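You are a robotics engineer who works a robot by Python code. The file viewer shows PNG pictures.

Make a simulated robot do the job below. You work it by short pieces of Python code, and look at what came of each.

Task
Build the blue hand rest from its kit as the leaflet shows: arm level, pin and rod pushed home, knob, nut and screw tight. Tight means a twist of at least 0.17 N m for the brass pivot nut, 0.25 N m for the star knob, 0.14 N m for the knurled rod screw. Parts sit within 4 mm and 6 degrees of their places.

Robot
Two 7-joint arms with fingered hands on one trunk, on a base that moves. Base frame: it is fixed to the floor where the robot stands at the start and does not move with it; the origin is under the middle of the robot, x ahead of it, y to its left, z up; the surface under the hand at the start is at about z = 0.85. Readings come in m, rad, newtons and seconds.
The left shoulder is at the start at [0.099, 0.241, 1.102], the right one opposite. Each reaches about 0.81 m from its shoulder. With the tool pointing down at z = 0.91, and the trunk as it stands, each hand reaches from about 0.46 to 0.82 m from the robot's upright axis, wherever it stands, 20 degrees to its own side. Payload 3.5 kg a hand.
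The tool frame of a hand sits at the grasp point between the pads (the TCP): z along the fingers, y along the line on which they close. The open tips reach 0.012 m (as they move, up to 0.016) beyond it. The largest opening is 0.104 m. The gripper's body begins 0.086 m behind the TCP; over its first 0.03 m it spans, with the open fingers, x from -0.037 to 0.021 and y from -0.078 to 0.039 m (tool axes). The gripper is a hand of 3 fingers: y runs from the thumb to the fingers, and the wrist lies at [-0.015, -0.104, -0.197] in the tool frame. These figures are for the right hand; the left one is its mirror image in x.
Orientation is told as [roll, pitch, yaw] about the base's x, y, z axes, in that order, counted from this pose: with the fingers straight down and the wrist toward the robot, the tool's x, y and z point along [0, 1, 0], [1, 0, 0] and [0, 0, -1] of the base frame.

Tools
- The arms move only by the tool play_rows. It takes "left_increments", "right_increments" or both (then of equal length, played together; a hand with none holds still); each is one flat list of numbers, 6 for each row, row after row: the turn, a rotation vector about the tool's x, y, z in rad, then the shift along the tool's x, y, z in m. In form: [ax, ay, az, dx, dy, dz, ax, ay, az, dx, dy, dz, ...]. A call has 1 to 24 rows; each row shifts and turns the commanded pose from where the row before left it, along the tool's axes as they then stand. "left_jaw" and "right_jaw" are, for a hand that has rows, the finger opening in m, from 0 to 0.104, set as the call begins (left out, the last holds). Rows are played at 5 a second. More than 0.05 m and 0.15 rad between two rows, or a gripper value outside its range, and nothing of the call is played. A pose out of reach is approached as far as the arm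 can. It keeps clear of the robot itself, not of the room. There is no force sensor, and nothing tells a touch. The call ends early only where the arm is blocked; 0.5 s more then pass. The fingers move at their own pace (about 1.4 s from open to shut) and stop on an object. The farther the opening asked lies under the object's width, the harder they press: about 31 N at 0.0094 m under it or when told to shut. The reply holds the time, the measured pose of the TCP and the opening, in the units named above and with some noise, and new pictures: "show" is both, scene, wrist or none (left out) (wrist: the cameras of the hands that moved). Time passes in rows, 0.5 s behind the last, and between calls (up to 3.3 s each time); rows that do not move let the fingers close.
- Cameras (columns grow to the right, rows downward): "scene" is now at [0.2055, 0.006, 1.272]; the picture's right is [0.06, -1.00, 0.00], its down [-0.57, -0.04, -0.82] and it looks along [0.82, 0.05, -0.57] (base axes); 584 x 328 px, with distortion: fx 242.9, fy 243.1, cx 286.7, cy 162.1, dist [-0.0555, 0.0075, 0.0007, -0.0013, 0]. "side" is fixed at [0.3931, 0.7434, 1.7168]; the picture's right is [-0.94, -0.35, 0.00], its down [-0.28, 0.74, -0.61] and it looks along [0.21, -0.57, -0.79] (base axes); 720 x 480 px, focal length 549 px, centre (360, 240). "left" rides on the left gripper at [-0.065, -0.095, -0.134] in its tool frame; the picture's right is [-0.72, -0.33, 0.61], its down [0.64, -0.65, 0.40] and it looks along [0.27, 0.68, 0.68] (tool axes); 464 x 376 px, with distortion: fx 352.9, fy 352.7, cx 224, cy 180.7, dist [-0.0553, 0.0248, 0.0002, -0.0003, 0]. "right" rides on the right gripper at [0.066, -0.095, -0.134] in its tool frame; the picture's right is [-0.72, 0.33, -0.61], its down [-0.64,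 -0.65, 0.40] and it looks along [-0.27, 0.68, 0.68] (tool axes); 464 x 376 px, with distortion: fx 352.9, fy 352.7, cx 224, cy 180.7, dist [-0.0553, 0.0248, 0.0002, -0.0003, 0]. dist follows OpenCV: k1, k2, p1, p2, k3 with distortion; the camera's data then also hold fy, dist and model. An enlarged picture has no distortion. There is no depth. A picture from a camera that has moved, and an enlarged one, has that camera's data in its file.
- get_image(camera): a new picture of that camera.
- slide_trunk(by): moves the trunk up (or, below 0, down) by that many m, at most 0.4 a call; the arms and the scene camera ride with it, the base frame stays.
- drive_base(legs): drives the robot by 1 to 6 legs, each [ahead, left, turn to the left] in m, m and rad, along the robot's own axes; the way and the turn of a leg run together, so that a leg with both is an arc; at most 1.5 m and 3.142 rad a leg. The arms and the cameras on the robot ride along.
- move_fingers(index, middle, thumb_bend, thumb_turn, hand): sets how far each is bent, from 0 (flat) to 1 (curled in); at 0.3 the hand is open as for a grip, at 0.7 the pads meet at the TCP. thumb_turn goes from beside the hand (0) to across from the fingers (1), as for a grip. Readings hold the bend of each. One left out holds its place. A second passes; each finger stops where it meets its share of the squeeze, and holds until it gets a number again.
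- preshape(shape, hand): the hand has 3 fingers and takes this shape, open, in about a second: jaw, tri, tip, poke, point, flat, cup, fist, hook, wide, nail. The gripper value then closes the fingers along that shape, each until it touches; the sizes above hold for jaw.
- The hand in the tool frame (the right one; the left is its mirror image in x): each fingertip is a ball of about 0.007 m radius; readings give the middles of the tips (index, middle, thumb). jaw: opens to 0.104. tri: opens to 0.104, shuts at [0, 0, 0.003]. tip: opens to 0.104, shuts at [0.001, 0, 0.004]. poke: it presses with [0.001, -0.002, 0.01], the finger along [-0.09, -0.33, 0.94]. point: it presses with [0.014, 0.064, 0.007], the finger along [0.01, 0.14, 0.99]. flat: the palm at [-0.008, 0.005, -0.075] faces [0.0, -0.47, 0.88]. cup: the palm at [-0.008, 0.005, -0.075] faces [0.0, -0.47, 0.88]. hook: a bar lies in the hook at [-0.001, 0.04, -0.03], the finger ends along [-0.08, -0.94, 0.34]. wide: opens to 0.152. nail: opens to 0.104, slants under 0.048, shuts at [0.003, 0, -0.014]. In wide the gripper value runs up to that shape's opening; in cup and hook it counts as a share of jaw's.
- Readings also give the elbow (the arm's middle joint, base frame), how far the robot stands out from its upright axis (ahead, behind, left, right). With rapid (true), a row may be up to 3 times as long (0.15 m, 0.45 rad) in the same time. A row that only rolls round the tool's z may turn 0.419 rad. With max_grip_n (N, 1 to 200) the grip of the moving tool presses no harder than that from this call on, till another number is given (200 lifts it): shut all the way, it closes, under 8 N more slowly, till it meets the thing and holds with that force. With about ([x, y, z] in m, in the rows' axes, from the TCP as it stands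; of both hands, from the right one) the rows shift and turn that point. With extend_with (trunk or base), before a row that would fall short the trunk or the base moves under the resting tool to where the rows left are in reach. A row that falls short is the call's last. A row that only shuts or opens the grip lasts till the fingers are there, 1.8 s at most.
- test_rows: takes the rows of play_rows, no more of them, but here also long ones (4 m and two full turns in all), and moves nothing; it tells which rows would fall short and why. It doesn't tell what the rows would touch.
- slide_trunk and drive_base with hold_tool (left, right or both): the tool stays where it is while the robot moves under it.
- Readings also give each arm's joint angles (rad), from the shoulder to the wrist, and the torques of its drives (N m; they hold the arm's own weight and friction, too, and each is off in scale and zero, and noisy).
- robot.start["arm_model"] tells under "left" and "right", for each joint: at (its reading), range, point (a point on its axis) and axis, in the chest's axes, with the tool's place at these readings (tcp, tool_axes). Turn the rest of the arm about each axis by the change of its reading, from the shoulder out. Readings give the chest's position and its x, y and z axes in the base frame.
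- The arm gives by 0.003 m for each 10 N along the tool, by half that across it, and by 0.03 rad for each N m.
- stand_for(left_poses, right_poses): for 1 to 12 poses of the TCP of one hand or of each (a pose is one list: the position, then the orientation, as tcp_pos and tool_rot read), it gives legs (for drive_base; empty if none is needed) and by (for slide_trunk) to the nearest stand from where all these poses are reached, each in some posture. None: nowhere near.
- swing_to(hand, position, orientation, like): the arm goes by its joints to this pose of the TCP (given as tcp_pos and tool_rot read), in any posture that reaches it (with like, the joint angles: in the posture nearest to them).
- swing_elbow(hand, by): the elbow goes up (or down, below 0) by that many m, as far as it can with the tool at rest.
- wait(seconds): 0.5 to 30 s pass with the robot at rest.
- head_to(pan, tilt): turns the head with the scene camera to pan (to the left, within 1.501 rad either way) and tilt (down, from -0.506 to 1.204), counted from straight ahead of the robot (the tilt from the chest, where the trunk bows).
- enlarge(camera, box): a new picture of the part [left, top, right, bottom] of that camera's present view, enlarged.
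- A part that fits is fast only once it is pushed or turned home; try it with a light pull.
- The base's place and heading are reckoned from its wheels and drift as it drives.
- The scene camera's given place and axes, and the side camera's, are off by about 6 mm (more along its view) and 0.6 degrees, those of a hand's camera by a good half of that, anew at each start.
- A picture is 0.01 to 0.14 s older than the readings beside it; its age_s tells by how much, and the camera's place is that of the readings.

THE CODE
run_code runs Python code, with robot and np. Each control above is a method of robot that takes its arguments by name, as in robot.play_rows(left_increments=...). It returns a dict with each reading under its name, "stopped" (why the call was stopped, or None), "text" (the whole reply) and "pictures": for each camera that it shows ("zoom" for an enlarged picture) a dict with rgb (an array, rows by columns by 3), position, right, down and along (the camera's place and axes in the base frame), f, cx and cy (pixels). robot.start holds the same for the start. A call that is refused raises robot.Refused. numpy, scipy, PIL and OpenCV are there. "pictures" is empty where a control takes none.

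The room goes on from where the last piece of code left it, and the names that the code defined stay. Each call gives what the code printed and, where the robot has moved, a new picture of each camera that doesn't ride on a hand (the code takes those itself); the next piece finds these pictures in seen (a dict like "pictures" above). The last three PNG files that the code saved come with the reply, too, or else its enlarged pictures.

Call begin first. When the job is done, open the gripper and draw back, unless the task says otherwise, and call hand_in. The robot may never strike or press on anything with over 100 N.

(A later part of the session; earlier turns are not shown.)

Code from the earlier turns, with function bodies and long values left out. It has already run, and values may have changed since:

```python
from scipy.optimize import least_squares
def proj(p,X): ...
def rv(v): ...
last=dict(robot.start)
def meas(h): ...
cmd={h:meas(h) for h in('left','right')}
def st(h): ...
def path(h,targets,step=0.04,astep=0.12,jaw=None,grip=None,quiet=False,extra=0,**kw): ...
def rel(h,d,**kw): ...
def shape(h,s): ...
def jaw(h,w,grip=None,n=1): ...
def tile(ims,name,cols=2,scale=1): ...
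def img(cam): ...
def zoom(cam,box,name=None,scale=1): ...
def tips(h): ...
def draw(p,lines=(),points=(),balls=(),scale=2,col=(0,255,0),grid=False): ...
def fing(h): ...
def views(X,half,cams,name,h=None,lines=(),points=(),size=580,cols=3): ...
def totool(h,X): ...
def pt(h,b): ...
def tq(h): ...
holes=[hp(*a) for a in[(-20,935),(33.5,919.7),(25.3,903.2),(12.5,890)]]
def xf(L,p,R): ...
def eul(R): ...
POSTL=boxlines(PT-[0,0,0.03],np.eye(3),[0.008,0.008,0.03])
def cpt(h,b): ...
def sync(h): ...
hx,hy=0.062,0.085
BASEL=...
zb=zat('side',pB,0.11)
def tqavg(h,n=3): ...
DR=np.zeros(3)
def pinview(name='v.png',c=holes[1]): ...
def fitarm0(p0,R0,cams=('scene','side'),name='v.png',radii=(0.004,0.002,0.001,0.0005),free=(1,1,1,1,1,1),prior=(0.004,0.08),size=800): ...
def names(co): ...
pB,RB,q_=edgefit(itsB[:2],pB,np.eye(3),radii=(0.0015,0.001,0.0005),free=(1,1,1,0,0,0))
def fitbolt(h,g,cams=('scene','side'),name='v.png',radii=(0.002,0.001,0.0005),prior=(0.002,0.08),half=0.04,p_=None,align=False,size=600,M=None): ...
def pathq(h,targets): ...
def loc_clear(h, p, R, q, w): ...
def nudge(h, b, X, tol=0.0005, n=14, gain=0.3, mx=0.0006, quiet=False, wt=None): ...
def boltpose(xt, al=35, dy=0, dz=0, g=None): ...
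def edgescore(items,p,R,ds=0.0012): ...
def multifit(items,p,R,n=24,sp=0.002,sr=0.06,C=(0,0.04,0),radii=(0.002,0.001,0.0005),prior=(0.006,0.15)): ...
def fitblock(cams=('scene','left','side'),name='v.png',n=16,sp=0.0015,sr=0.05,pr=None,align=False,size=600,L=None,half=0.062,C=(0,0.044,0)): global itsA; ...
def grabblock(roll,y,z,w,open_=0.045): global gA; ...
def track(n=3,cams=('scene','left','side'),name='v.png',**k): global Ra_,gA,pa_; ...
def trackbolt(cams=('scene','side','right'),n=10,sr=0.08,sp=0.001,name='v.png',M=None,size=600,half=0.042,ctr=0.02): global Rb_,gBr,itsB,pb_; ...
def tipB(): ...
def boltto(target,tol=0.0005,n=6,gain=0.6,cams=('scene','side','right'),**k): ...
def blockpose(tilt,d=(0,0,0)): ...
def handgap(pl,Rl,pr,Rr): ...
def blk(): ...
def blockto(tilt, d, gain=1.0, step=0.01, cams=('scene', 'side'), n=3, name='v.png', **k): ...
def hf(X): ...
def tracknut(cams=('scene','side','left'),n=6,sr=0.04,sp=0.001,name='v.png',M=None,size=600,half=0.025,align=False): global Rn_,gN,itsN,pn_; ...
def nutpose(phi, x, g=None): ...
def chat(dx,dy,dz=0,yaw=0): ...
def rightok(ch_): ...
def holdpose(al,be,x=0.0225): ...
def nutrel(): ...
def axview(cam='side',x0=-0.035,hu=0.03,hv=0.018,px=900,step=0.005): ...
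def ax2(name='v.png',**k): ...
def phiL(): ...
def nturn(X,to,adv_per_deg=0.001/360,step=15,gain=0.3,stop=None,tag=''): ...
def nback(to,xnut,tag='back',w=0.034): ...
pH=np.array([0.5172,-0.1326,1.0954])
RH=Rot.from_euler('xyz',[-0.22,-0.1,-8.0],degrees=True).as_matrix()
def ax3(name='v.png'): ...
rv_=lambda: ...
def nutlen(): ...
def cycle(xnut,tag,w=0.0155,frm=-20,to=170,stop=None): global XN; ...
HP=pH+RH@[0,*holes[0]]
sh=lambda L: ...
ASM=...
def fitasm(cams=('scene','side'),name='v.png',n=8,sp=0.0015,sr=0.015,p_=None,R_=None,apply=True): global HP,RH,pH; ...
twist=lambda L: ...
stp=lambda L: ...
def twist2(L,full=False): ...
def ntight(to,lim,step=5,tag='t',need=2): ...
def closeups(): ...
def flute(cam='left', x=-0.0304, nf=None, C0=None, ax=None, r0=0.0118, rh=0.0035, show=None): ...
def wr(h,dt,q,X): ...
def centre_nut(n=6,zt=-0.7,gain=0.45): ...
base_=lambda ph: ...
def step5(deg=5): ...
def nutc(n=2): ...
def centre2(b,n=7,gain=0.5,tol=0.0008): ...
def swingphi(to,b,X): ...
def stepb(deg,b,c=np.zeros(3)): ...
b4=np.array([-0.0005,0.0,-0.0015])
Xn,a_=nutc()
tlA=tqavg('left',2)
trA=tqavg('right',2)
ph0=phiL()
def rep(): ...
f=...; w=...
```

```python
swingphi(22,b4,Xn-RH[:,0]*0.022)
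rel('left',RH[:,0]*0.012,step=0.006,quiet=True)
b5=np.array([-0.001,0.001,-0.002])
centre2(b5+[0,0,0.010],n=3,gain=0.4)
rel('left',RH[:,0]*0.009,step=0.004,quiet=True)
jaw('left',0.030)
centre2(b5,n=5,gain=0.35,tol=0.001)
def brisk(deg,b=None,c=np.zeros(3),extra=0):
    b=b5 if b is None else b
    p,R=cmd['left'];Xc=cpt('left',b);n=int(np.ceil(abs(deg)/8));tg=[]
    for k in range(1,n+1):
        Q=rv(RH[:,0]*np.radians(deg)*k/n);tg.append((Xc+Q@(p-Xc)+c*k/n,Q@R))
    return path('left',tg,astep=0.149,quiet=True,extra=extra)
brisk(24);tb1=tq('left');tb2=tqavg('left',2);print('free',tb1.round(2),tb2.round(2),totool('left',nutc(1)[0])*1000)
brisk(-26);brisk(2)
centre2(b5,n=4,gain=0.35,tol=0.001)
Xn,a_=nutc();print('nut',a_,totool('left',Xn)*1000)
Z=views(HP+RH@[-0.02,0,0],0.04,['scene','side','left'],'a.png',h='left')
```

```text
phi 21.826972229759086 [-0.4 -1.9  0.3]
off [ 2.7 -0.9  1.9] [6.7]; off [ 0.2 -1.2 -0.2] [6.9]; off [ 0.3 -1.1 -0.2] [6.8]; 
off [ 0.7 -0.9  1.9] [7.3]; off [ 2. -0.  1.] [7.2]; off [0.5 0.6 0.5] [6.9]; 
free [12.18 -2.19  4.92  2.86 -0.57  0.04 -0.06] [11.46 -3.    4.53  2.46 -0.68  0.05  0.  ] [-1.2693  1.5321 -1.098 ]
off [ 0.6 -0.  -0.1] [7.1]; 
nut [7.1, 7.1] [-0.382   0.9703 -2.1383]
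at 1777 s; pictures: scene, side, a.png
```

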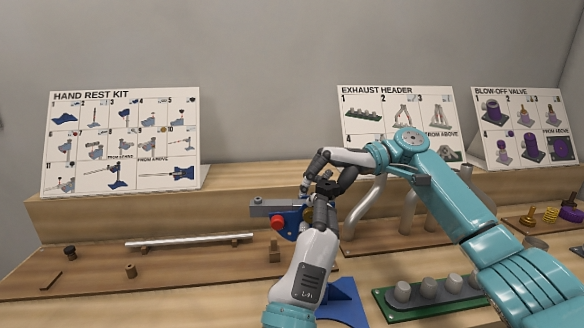

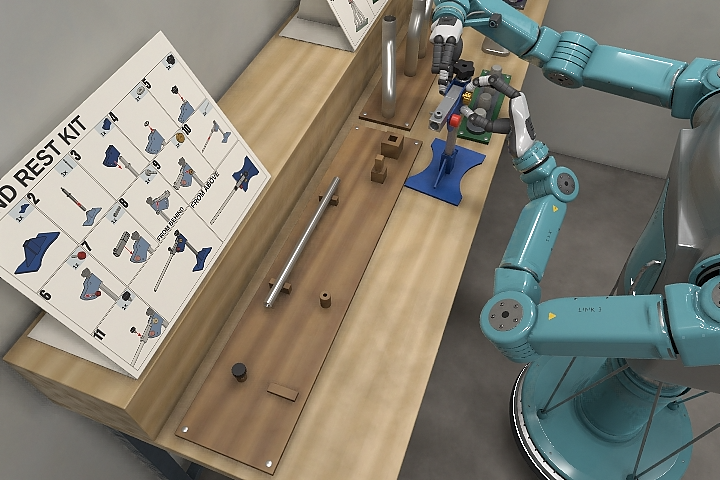

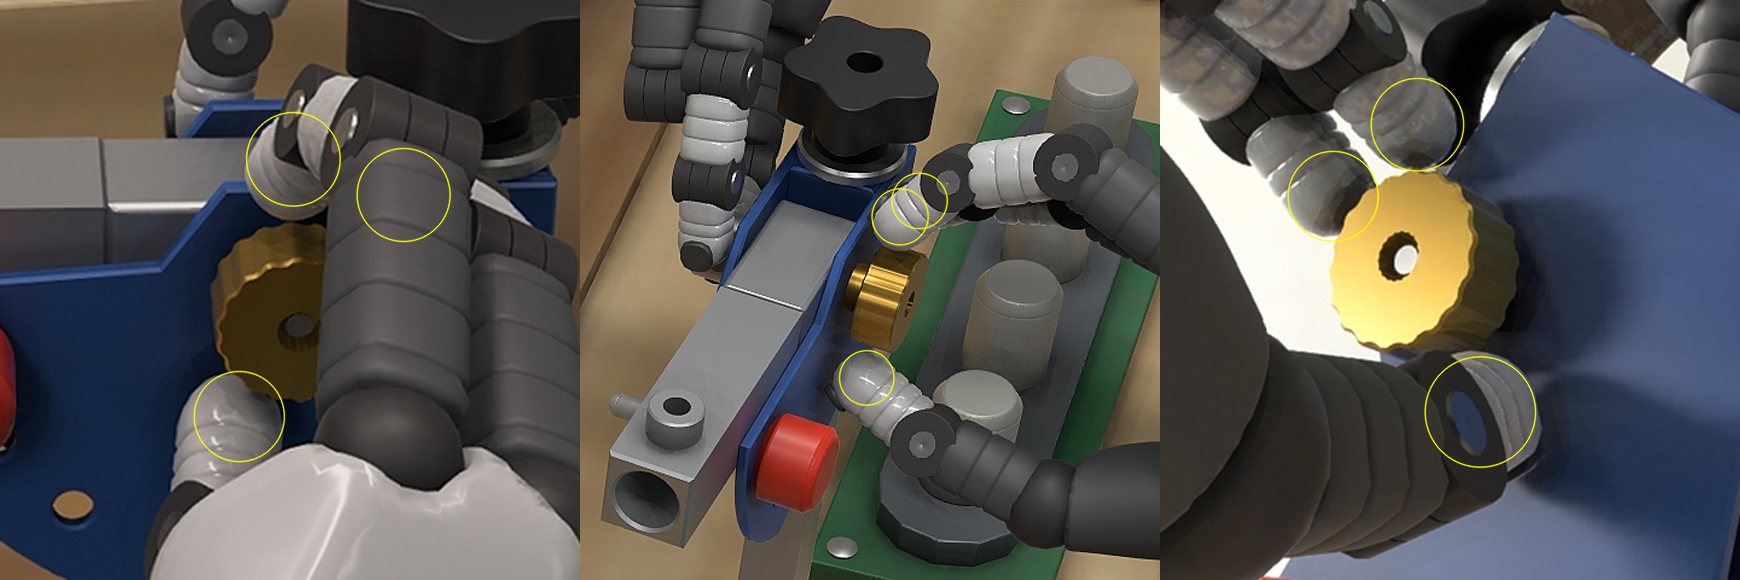

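```python
def hardstroke(op,deg=24,grip=200):
    t0_=tq('left');tr0_=tq('right')
    jaw('left',op,grip=grip);f0_=np.array(last['left_fingertips'])*1000;t1_=tq('left');q1_=last['left_joint angles']
    w1=wr('left',t1_-t0_,q1_,Xn)
    print('closed',f0_.ravel().round(1),'F',w1[:4].round(2),'t7 %.2f'%t1_[6])
    if np.abs(w1[:3]).max()>9: 
        jaw('left',0.030,grip=200);print('too much force');return
    brisk(deg);t2_=tq('left');f2_=np.array(last['left_fingertips'])*1000;q2_=last['left_joint angles'];tr2_=tq('right');dv=((pt('left',b5)-cpt('left',b5))@RH*1000).round(1)
    jaw('left',0.030,grip=200);t3_=tqavg('left',2)
    print('after',f2_.ravel().round(1),'vs free',wr('left',t2_-tb1,q2_,Xn)[:4].round(2),'vs unload',wr('left',t2_-t3_,q2_,Xn)[:4].round(2),'t7 %.2f %.2f'%(t2_[6],t3_[6]),'dev',dv,'right',wr('right',tr2_-tr0_,last['right_joint angles'],HP+RH@[0.022,0,0])[:4].round(2))
    brisk(-deg-2);brisk(2)
    X_,a_=nutc();print('nut',a_,(totool('left',X_)*1000).round(1))
hardstroke(0.007)
```

```text
closed [ -8.6  15.2   3.3   7.8  13.6   2.2  -1.2 -15.9   3.1] F [ 0.21 -0.48  4.85 -0.03] t7 -0.01
after [-10.6  16.4   3.6   8.7  10.4   1.8  -2.2 -14.5   2.7] vs free [-2.77 -2.28 -0.22  0.14] vs unload [-2.95 -2.03 -0.03  0.19] t7 -0.08 -0.02 dev [-1.4  0.3  1.3] right [ 1.69  3.02 -0.32 -0.18]
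nut [8.1, 8.1] [ 0.6  3.4 -2.3]
at 1785 s; pictures: scene, side, 3739_zoom.png, 3741_zoom.png
```

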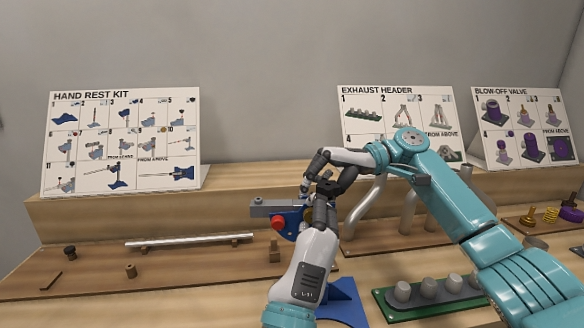

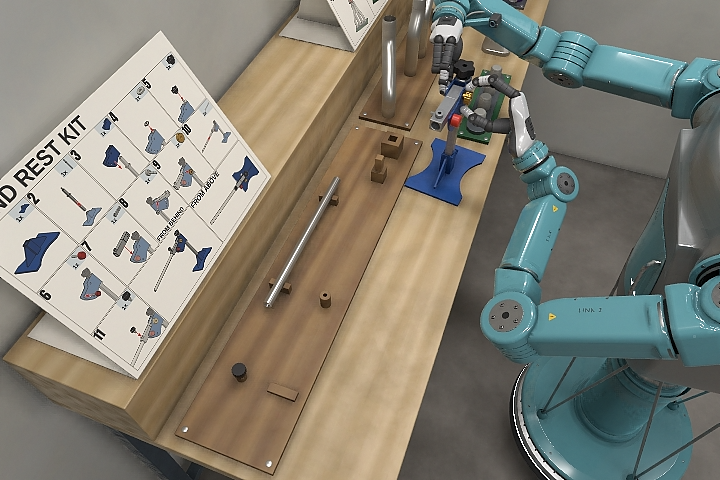

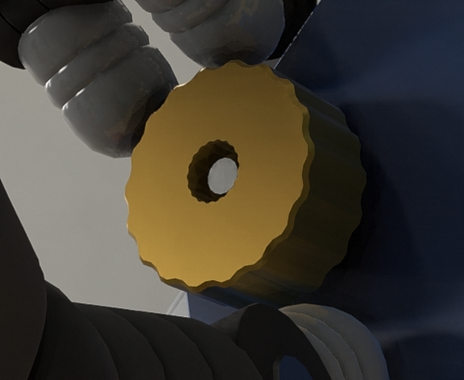

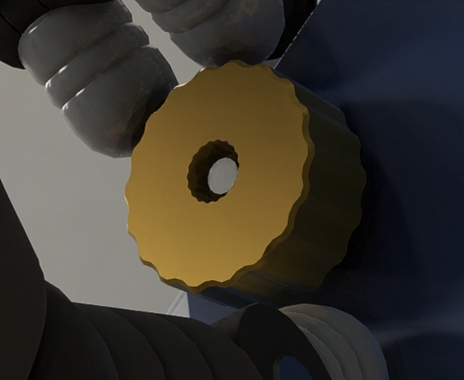

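```python
centre2(b5,n=5,gain=0.35,tol=0.001)
brisk(32);tb1=tq('left');print('free',tb1.round(2),totool('left',nutc(1)[0])*1000)
brisk(-34);brisk(2)
centre2(b5,n=4,gain=0.35,tol=0.001)
Xn,a_=nutc();print('nut',a_,totool('left',Xn)*1000)
hardstroke(0.007,32);fing('right')
```

```text
off [ 1.5  2.4 -0.3] [8.1]; off [ 1.6  2.2 -0.1] [7.8]; off [-0.9 -0.5  0.2] [7.7]; off [-0.9 -0.5  0.2] [7.7]; off [-0.9 -0.6  0.2] [7.7]; 
free [12.32 -1.89  4.58  2.66 -0.7   0.2  -0.07] [-1.0543  0.6833 -1.1271]
off [ 1.4 -0.4 -0.5] [7.3]; off [-2.1  0.  -0.1] [7.3]; off [-1.9  0.1 -0. ] [7.3]; off [-0.1 -1.5  0. ] [7.3]; 
nut [7.3, 7.3] [ 0.0056  1.9899 -2.5194]
closed [ -9.4  14.9   4.4   7.9  13.5   3.   -0.8 -17.3   3.2] F [-1.12 -0.34  4.03 -0.02] t7 -0.02
after [-9.7 16.5  4.   9.1  5.6  1.3  8.4 -6.7  0.7] vs free [-1.65 -3.2  -6.27 -0.01] vs unload [-2.4  -3.26 -6.14  0.07] t7 0.18 -0.03 dev [-1.7  0.8  5.3] right [ 1.18  2.67 -0.4   0.1 ]
nut [7.4, 7.4] [ 0.6  1.3 -2.1]
right w 0.0108 tips [  1.   11.    4.3  -9.   -1.9 -59.    1.  -14.7   3.2] bend [0.66, 1.0, 0.64, 1.0]
at 1804 s; pictures: scene, side, 3778_zoom.png, 3787_zoom.png, 3789_zoom.png
```

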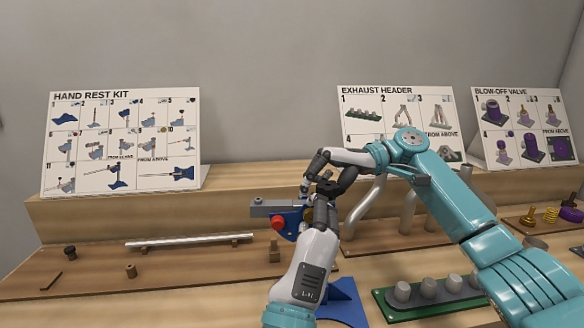

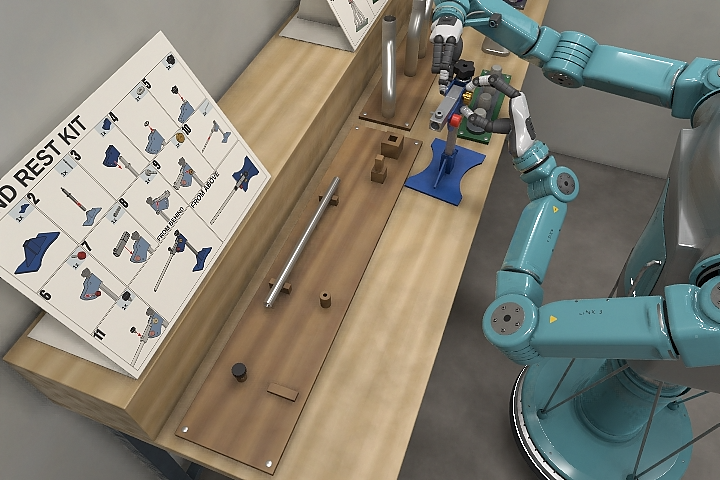

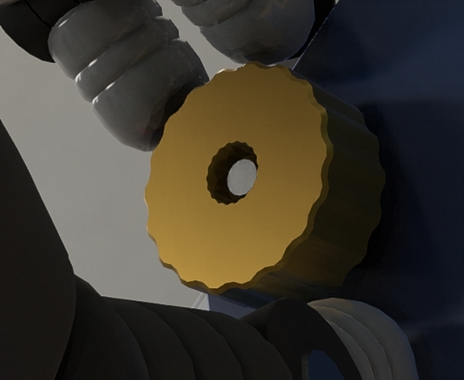

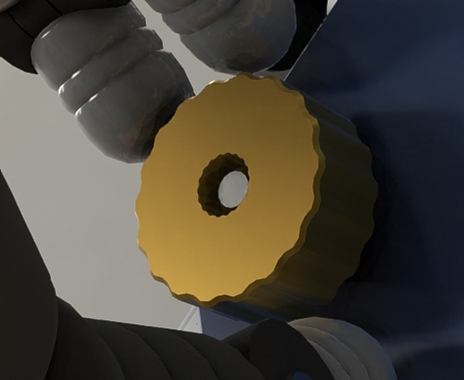

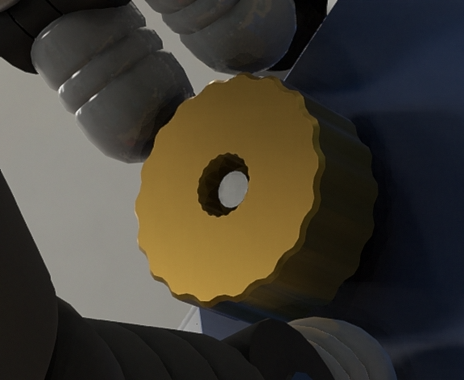

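```python
jaw('left',0.034,grip=200);sync('left')
rel('left',-RH[:,0]*0.025,step=0.01,quiet=True)
shape('left','tip');jaw('left',0.034,grip=200);sync('left')
b6=np.array([-0.0085,0.0,-0.002])
swingphi(80,b6,Xn-RH[:,0]*0.024)
rel('left',RH[:,0]*0.013,step=0.006,quiet=True)
centre2(b6+[0,0,0.010],n=3,gain=0.4)
rel('left',RH[:,0]*0.009,step=0.004,quiet=True)
centre2(b6,n=6,gain=0.35,tol=0.001)
fing('left');fing('right')
Z=views(HP+RH@[-0.02,0,0],0.04,['scene','side','left'],'a.png',h='left')
```

```text
phi 80.09611444878915 [-1.   0.2  0.4]
off [-2.9 -1.8  3.7] [7.1]; off [-0.9  0.1  0. ] [7.1]; off [-1.   0.1  0.1] [7.2]; 
off [ 1.7 -0.9  0.9] [7.4]; off [-0.2 -0.2  0.6] [7.3]; 
left w 0.0347 tips [ -0.4  23.8   4.2   9.3  -3.8 -46.9   0.1 -25.3   2.5] bend [0.57, 0.93, 0.57, 1.0]
right w 0.0108 tips [  1.   11.    4.3  -9.   -1.9 -59.    1.  -14.7   3.2] bend [0.66, 1.0, 0.64, 1.0]
at 1816 s; pictures: scene, side, a.png
```

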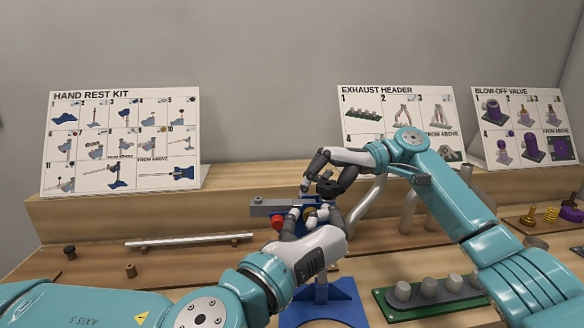

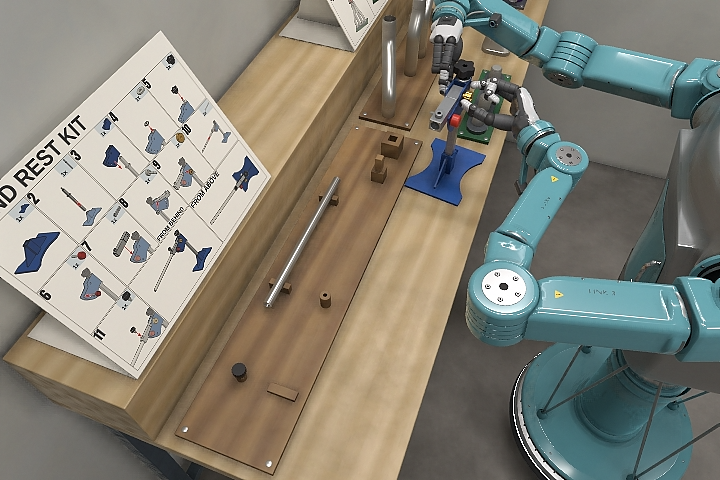

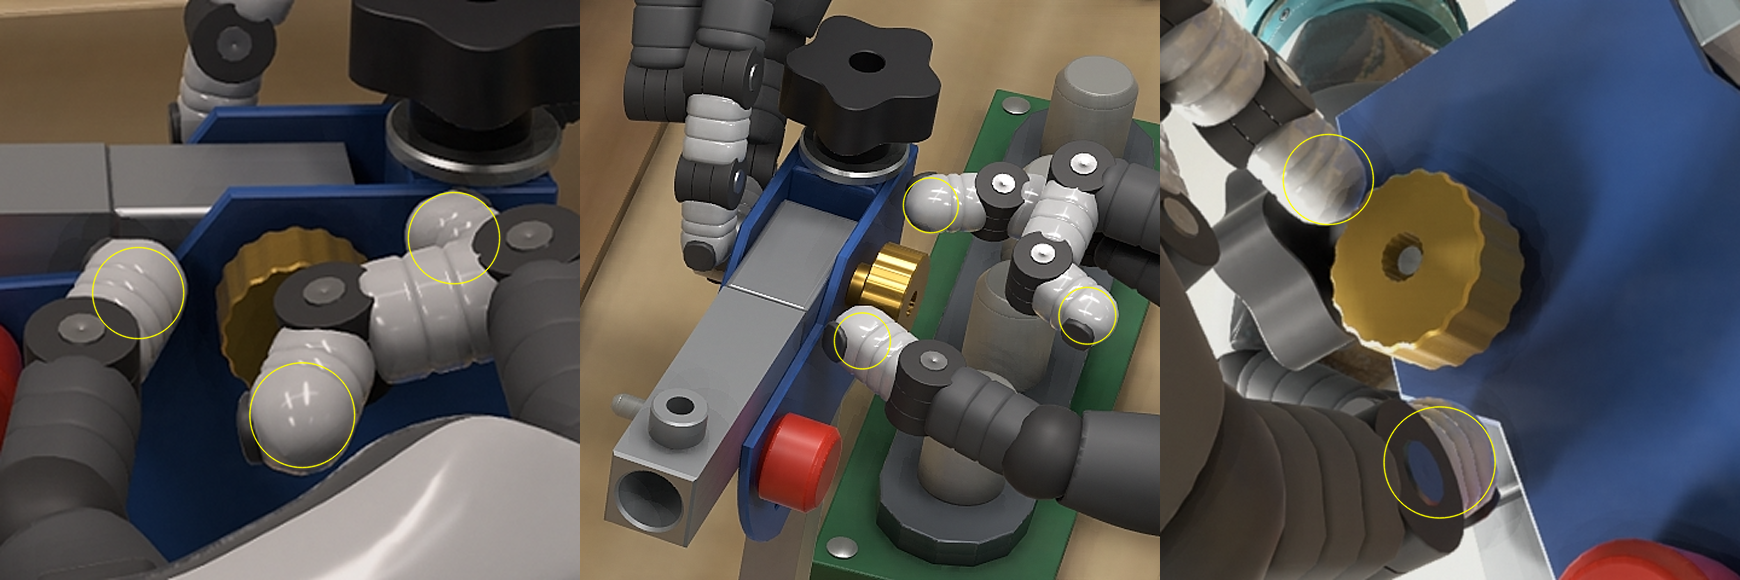

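```python
rel('left',[0,0,-0.001],quiet=True,extra=1)
Xn,a_=nutc();print('nut',a_,totool('left',Xn)*1000)
stepb(1,b6)
tlA=tqavg('left',2);trA=tqavg('right',2);ph0=phiL();print(tlA.round(2))
def rep(b):
    t_=tq('left');w=wr('left',t_-tlA-(base_(phiL())-base_(ph0)),last['left_joint angles'],Xn)
    f=np.array(last['left_fingertips'])*1000;wr_=wr('right',tq('right')-trA,last['right_joint angles'],HP+RH@[0.022,0,0])
    T_=((tips('left')-Xn)@RH*1000)[[0,2],1:]
    fl=flute(nf=18);c_=totool('left',Xn)*1000
    print(round(phiL()),'twist %.2f'%w[3],'F',w[:3].round(1),'t7 %.2f'%t_[6],'R %.2f'%wr_[3],wr_[:3].round(1),'tips',f[[0,2],:2].ravel().round(1),'yz',T_.ravel().round(1),'nut',fl[1:3],fl[3],c_.round(1),'dev',((pt('left',b)-cpt('left',b))@RH*1000).round(1))
    return w,f,T_
def stepj(deg,b,c,j=None):
    p,R=cmd['left'];Xc=Xn;Q=rv(RH[:,0]*np.radians(deg))
    return path('left',[(Xc+Q@(p-Xc)+c,Q@R)],astep=0.149,quiet=True,extra=1,jaw=j)
jaw('left',0.013,grip=200);w,f,T_=rep(b6)
for i in range(8):
    c=RH@np.array([np.clip(-0.0002*w[0],-0.0005,0.0005),np.clip(-0.0004*w[1],-0.0015,0.0015),-0.004 if w[2]>-20 else -0.0025])
    stepj(3.0 if f[2,0]>-2.5 and i<4 else 0.0,b6,c,j=0.0 if i==1 else None);w,f,T_=rep(b6)
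    if w[2]<-28 or abs(w[1])>7 or abs(w[0])>6 or T_[0,1]<3 or T_[0,1]>15: break
Z=views(HP+RH@[-0.02,0,0],0.04,['scene','side','left'],'a.png',h='left')
# unload
p_=meas('left')[0];path('left',[(p_+[0,0,-0.001],cmd['left'][1])],step=0.008,quiet=True,jaw=0.010);jaw('left',0.034);rep(b6);sync('left')
```

```text
nut [7.3, 7.3] [-7.9416  0.967  -0.2726]
[12.18 -1.66  5.04  1.04 -0.7   0.12 -0.04]
81 twist -0.02 F [-1.   8.7 -8. ] t7 0.04 R -0.09 [ 0.9 -3.1  0.6] tips [-2.4  6.7  3.6  5.1] yz [-9.4 10.6 -6.8 16.1] nut (7.0, 127) [-1.7  0.2] [-11.3  -4.3   0.3] dev [-2.2 -5.4  5.5]
84 twist 0.01 F [ 4.5  6.2 -9. ] t7 0.10 R -0.03 [-2.8 -1.6  1. ] tips [-1.3 10.1  4.   1.3] yz [-13.4   8.2  -4.   12.4] nut (7.4, 128) [-2.  1.] [-8.  -4.2  3.4] dev [-5.5 -4.4  5.8]
87 twist 0.01 F [ 0.6 10.1 -6.2] t7 0.03 R 0.01 [-0.9 -3.8  0.5] tips [-1.5  3.8  4.6  5. ] yz [-10.5   1.4 -11.3   7.6] nut (10.2, 22) [2.8 0.3] [-2.3 -6.8  2.9] dev [-4.5 -6.1  4.2]
88 twist -0.03 F [ 5.6  1.1 -5.6] t7 0.13 R -0.05 [0.2 1.2 0.4] tips [ -0.2  24.7   1.5 -41. ] yz [-33.8   7.4  31.9   6.9] nut (16.8, 47) [ 2.9 -0.3] [-6.5 -9.3  8.7] dev [-5.7 -2.3  5. ]
at 1825 s; pictures: scene, side, a.png
```

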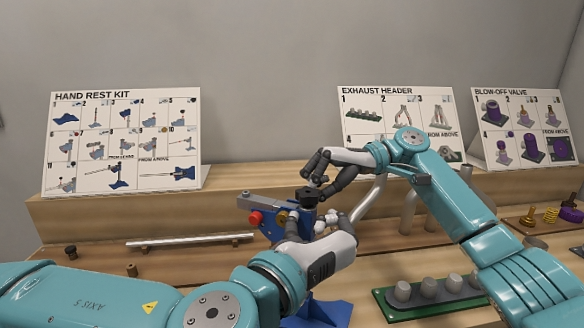

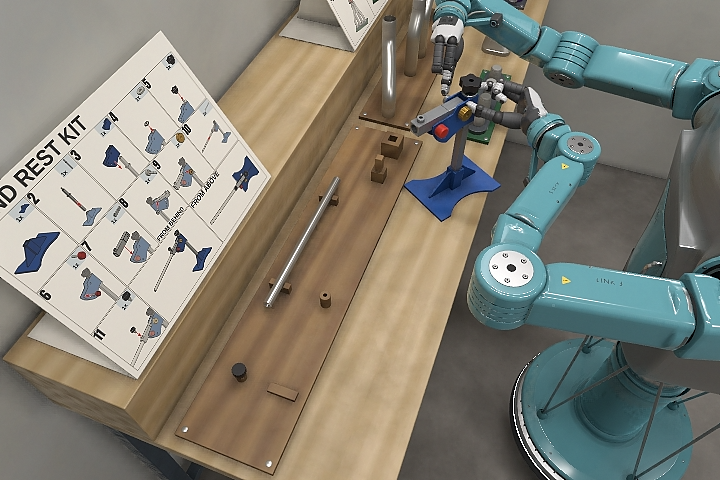

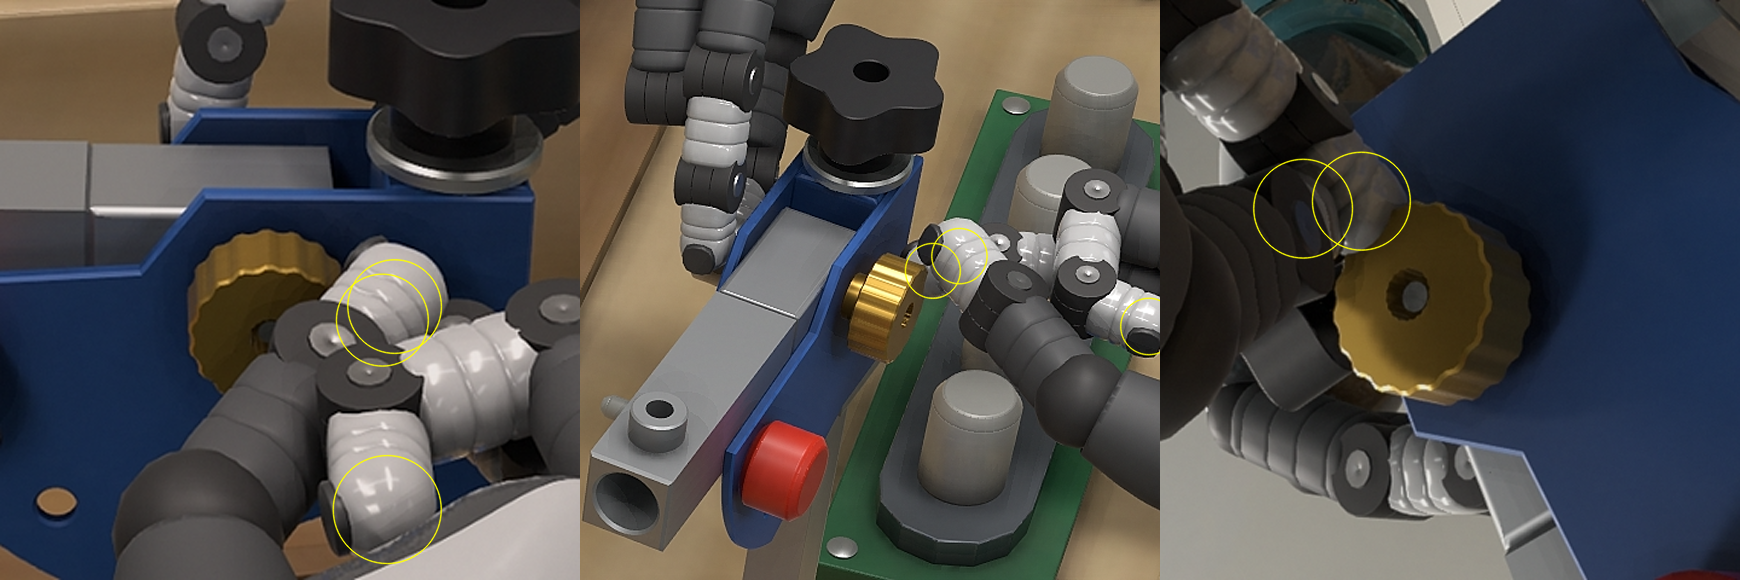

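```python
zs=zoom('side',[380,40,560,240],'s1.png',1.5)
zc=zoom('scene',[200,140,400,328],'s2.png',2)
a=img('left');b=img('right')
tile([a,b],'s3.png',2,1.6)
fing('left');fing('right');st('left');st('right')
print(tq('left'),tq('right'))
```

```text
left w 0.0501 tips [ -0.2  24.7   3.8   8.3  -3.9 -48.    1.5 -41.    1.6] bend [0.57, 0.93, 0.43, 1.0]
right w 0.0064 tips [  3.5   6.7   3.9  -9.   -3.3 -56.4  -0.2   0.5  -1.8] bend [0.7, 0.99, 0.67, 1.0]
left pos [ 0.4795 -0.1092  1.0884] rpy [ 90.9  -2.2 -97.3] err mm [0. 0. 0.] deg [0. 0. 0.] w 0.0501 q [ 1.76  0.27 -1.56  2.14 -0.06 -1.1   0.02]
right pos [ 0.5415 -0.1083  1.085 ] rpy [ 13.9 -41.8  84.1] err mm [-1.1 -0.6  1.7] deg [ 0.1 -0.2  0. ] w 0.0064 q [ 1.49  0.42 -0.56  0.99  2.13 -1.56 -0.88]
[ 8.54  0.85  2.69 -1.94  0.36 -0.7   0.13] [16.65  1.23  3.38  4.13  0.79  0.4   0.13]
at 1826 s; pictures: s1.png, s2.png, s3.png
```

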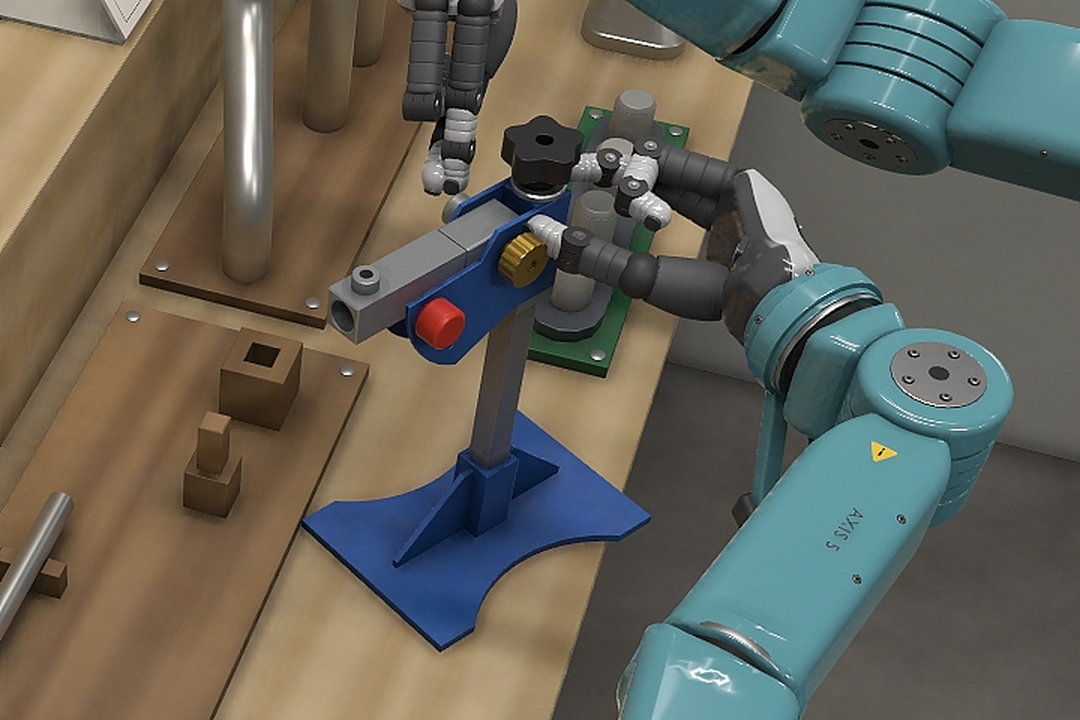

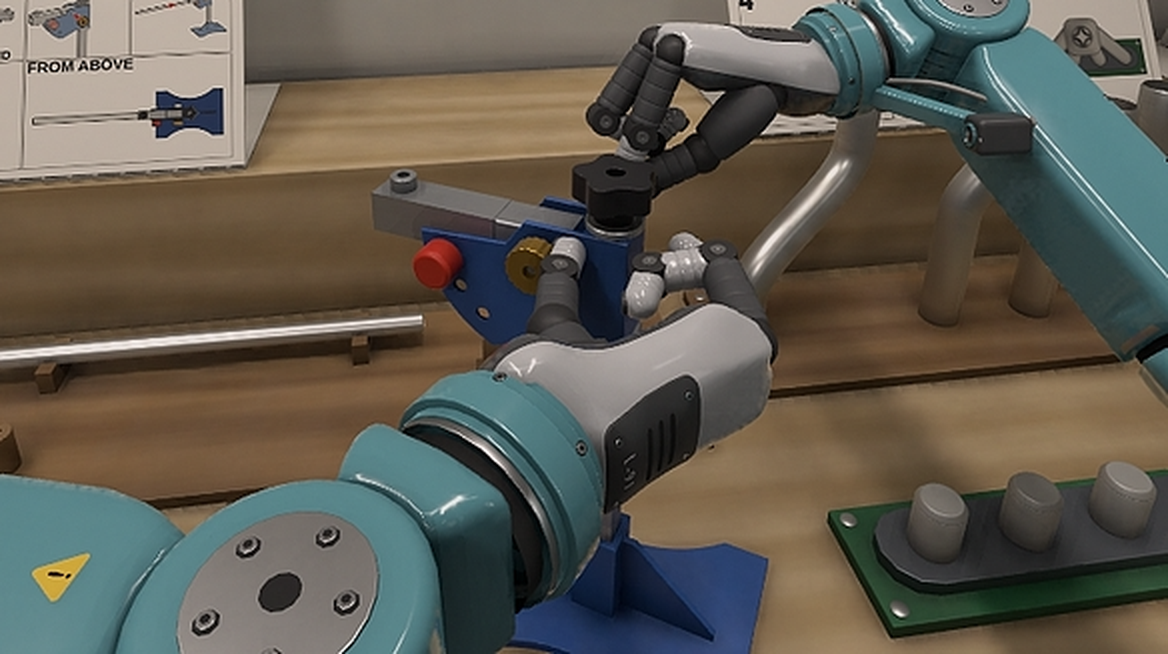

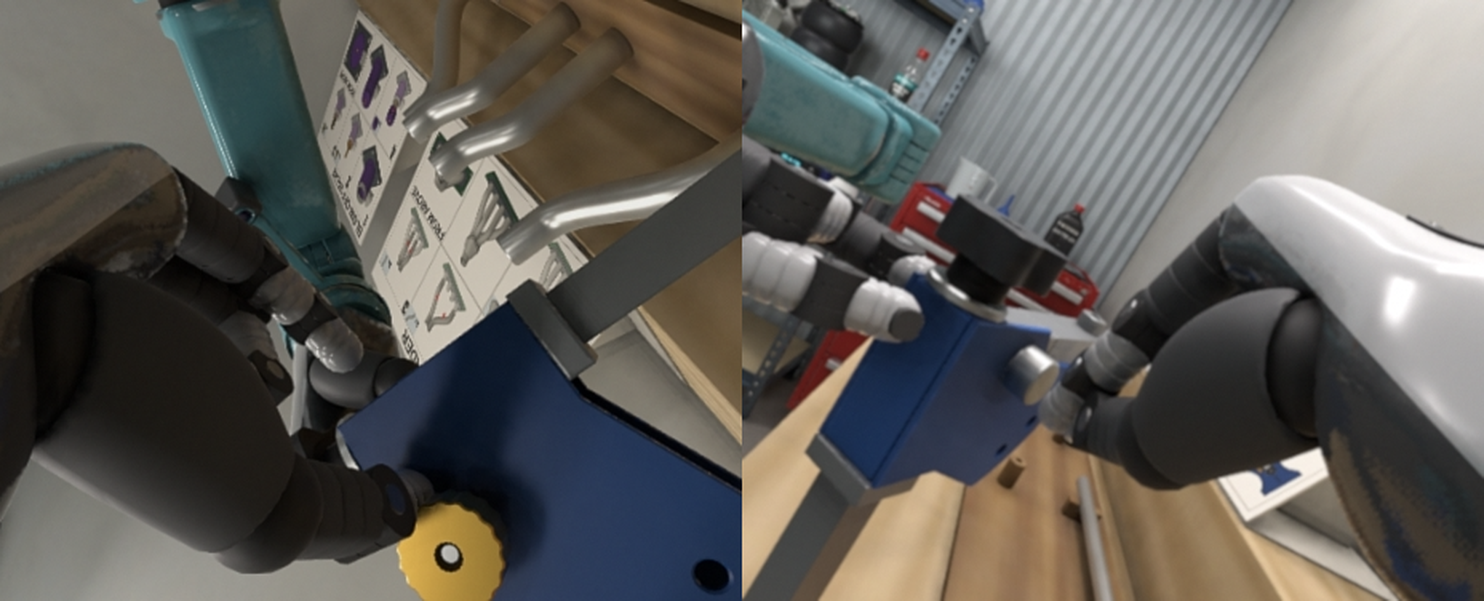

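```python
print('BASEL',BASEL);print(pB,RB,hx,hy,zb);print('ASM',type(ASM));print(pH,eul(RH),HP,DR)
print('POSTL',POSTL);print(holes)
```

```text
BASEL [array([[ 0.062,  0.057,  0.   ],
       [ 0.062,  0.085,  0.   ],
       [-0.062,  0.085,  0.   ],
       [-0.062,  0.057,  0.   ]]), array([[ 0.062, -0.057,  0.   ],
       [ 0.062, -0.085,  0.   ],
       [-0.062, -0.085,  0.   ],
       [-0.062, -0.057,  0.   ]]), array([[ 0.0123,  0.0123,  0.052 ],
       [ 0.0123, -0.0123,  0.052 ],
       [-0.0123, -0.0123,  0.052 ],
       [-0.0123,  0.0123,  0.052 ],
       [ 0.0123,  0.0123,  0.052 ]])]
[0.679  0.4191 0.8723] [[1. 0. 0.]
 [0. 1. 0.]
 [0. 0. 1.]] 0.062 0.085 {'position': array([0.3922, 0.7425, 1.7218]), 'right': array([-0.9363, -0.3511,  0.0017]), 'down': array([-0.2789,  0.7409, -0.611 ]), 'along': array([ 0.2133, -0.5725, -0.7917]), 'f': 2636.3, 'cx': -58.1, 'cy': 570.7, 'age_s': 0.029, 'rgb': array([[[ 44,  30,  19],
        [ 45,  31,  20],
        [ 43,  30,  19],
        ...,
        [ 82,  80,  76],
        [ 81,  78,  74],
        [ 83,  79,  75]],

       [[ 42,  30,  18],
        [ 40,  28,  17],
        [ 40,  28,  17],
        ...,
        [ 82,  80,  76],
        [ 82,  79,  75],
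        [ 83,  80,  76]],

       [[ 40,  28,  17],
        [ 40,  29,  17],
        [ 40,  29,  18],
        ...,
        [ 84,  82,  77],
        [ 81,  78,  74],
        [ 81,  79,  75]],

       ...,

       [[144, 114,  81],
        [145, 114,  83],
        [146, 114,  83],
        ...,
        [ 79,  75,  69],
        [ 80,  76,  70],
        [ 79,  75,  71]],

       [[147, 116,  84],
        [146, 115,  84],
        [146, 115,  83],
        ...,
        [ 78,  75,  70],
        [ 80,  76,  71],
        [ 80,  76,  71]],

       [[146, 115,  84],
        [147, 115,  84],
        [147, 115,  83],
        ...,
        [ 79,  75,  71],
        [ 79,  76,  70],
        [ 79,  76,  69]]], shape=(480, 720, 3), dtype=uint8), 'raw': {'position': array([0.3931, 0.7434, 1.7168]), 'right': array([-0.9373, -0.3484,  0.    ]), 'down': array([-0.2754,  0.7409, -0.6126]), 'along': array([ 0.2134, -0.5742, -0.7904]), 'cx': -57.6, 'cy': 571.2}, 'cam': 'side'}
ASM <class 'dict'>
[ 0.516  -0.1324  1.0955] [-0.37 -0.3  -7.19] [ 0.5198 -0.103   1.0805] [0.0004 0.0002 0.001 ]
POSTL [array([[ 0.5036, -0.1393,  1.036 ],
       [ 0.5036, -0.1393,  1.096 ],
       [ 0.5036, -0.1233,  1.096 ],
       [ 0.5036, -0.1233,  1.036 ],
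       [ 0.5036, -0.1393,  1.036 ]]), array([[ 0.5196, -0.1393,  1.036 ],
       [ 0.5196, -0.1393,  1.096 ],
       [ 0.5196, -0.1233,  1.096 ],
       [ 0.5196, -0.1233,  1.036 ],
       [ 0.5196, -0.1393,  1.036 ]]), array([[ 0.5036, -0.1393,  1.036 ],
       [ 0.5196, -0.1393,  1.036 ]]), array([[ 0.5036, -0.1393,  1.096 ],
       [ 0.5196, -0.1393,  1.096 ]]), array([[ 0.5036, -0.1233,  1.036 ],
       [ 0.5196, -0.1233,  1.036 ]]), array([[ 0.5036, -0.1233,  1.096 ],
       [ 0.5196, -0.1233,  1.096 ]])]
[array([ 0.0298, -0.0148]), array([ 0.0835, -0.0291]), array([ 0.0756, -0.0458]), array([ 0.063 , -0.0592])]
at 1826 s; pictures: none, as the robot has not moved
```

```python
pH_good,RH_good,HP_good=pH.copy(),RH.copy(),HP.copy()
ZB=-0.2405
def up(u,s): return (np.array(u,float)+.5)/s-.5
obsS=[(zs,up((303,522),1.5),(0.062,0.085,ZB)),(zs,up((441,648),1.5),(-0.062,0.085,ZB)),(zs,up((649,517),1.5),(-0.062,-0.085,ZB)),(zs,up((521,411),1.5),(0.062,-0.085,ZB)),
(zs,up((533,264),1.5),(-0.0304,0.0298,-0.0148)),(zs,up((447,327),1.5),(-0.031,0.0835,-0.0291)),(zs,up((365,274),1.5),(0,0.116,0.0036)),
(zc,up((431,265),2),(-0.031,0.0835,-0.0291)),(zc,up((403,176),2),(0,0.116,0.0036)),(zc,up((767,557),2),(0.062,-0.085,ZB))]
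def f_(x):
    R=rv(x[3:]);return np.concatenate([proj(z,x[:3]+R@np.array(b))[0]-u for z,u,b in obsS])
s_=least_squares(f_,np.r_[pH,0,0,-0.5]);pT,RT=s_.x[:3],rv(s_.x[3:]);print(pT,eul(RT),f_(s_.x).round(1))
BASEH=[l+[0,0,ZB] for l in BASEL[:2]]
def standinfo(p,R):
    cs={n:p+R@np.array([sx*0.062,sy*0.085,-0.2455]) for n,(sx,sy) in dict(BL=(1,1),FL=(-1,1),FR=(-1,-1),BR=(1,-1)).items()}
    print('head',p.round(4),'yaw %.1f'%np.degrees(np.arctan2(-R[0,1],R[1,1])),'tilt',np.degrees(np.arcsin(R[:2,2])).round(1),'base centre',(p+R@[0,0,-0.2455]).round(4),{k:v.round(4).tolist() for k,v in cs.items()})
standinfo(pT,RT);standinfo(pH,RH)
print('tips in head',((tips('left')-pT)@RT*1000).round(1),((tips('right')-pT)@RT*1000).round(1))
tile([draw(zs,xf(BASEH+list(ASM['side']),pT,RT),scale=1.2),draw(zc,xf(BASEH+list(ASM['scene']),pT,RT),scale=1.5)],'a.png',2)
```

```text
[ 0.4935 -0.0968  1.0967] [  0.16   0.8  -33.17] [ 0.2 -0.2  0.   0.2  3.6  1.6 -5.5 -3.7 -0.4  0.5  1.2  2.3 -1.4 -2.3 -1.2  1.8  1.1 -2.7  0.4  3.3]
head [ 0.4935 -0.0968  1.0967] yaw -33.2 tilt [ 0.7 -0.4] base centre [ 0.4904 -0.0952  0.8513] {'BL': [0.5888, -0.0579, 0.8503], 'FL': [0.4851, 0.0099, 0.852], 'FR': [0.392, -0.1324, 0.8522], 'BR': [0.4958, -0.2002, 0.8505]}
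head [ 0.516  -0.1324  1.0955] yaw -7.2 tilt [-0.3  0.4] base centre [ 0.5172 -0.1341  0.85  ] {'BL': [0.5894, -0.0575, 0.8498], 'FL': [0.4664, -0.042, 0.8491], 'FR': [0.4451, -0.2106, 0.8502], 'BR': [0.5681, -0.2262, 0.8509]}
tips in head [[  9.4 -38.6  -7.4]
 [-50.  -35.3  -1.7]
 [-21.3  19.6  -8.7]] [[39.6 20.8 -8.9]
 [83.1 -6.5 26.4]
 [47.5 16.2 -9.5]]
at 1826 s; pictures: a.png
```

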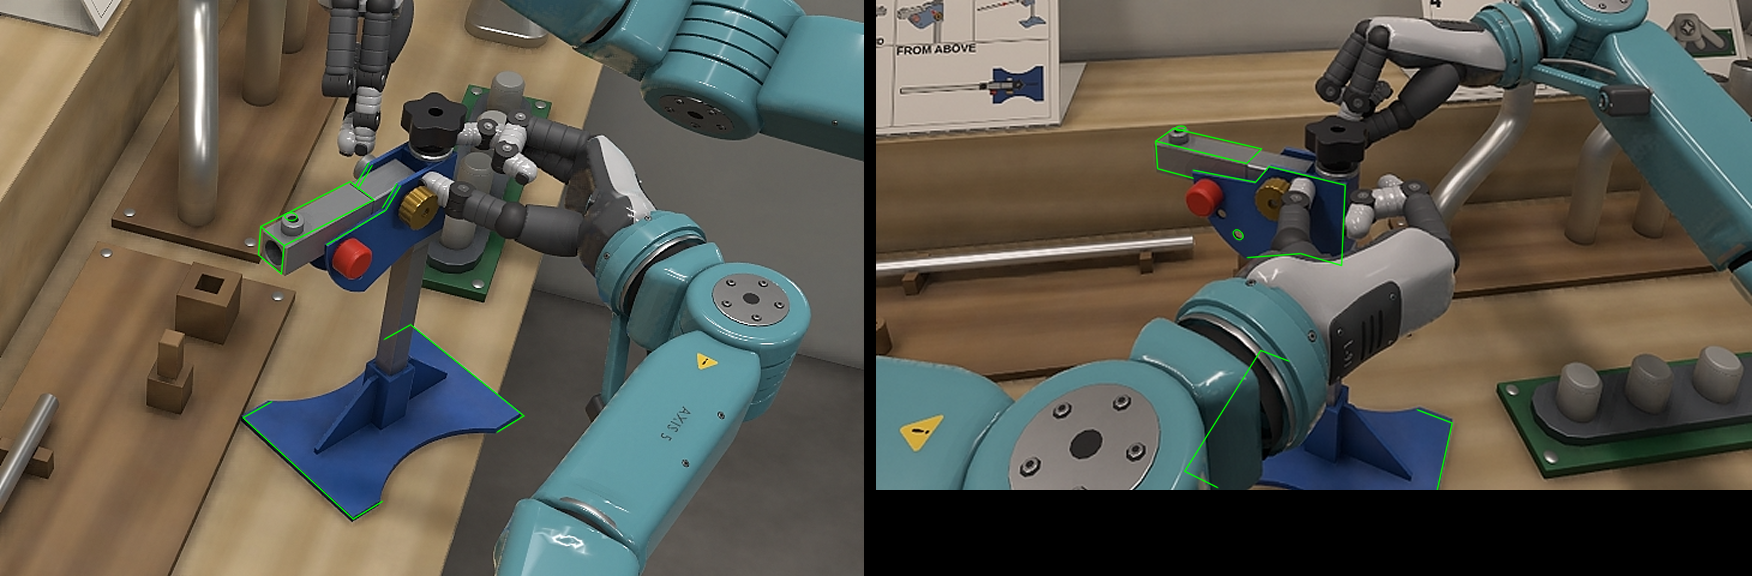

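```python
sync('left');sync('right')
rel('left',[-0.003,-0.001,0.003],step=0.002,quiet=True)
rel('left',[-0.012,-0.002,0.002],step=0.003,quiet=True)
rel('left',[-0.035,0,0],step=0.008,quiet=True)
fing('left')
jaw('right',0.02,grip=200);sync('right')
rel('right',[0.015,-0.01,0.05],step=0.01)
zs=zoom('side',[380,40,560,240],'s1.png',1.5)
zc=zoom('scene',[200,140,400,328],'s2.png',2)
```

```text
left w 0.0337 tips [  0.   23.7   4.2   9.3  -3.8 -47.6  -0.9 -24.2   3.3] bend [0.57, 0.93, 0.57, 1.0]
right pos [ 0.5583 -0.1183  1.1346] rpy [ 14.2 -41.8  84.1] err mm [ 0.6 -0.   2.2] deg [0. 0. 0.] w 0.0164 q [ 1.67  0.36 -0.56  0.75  2.11 -1.66 -0.9 ]
at 1833 s; pictures: scene, side, s1.png, s2.png
```

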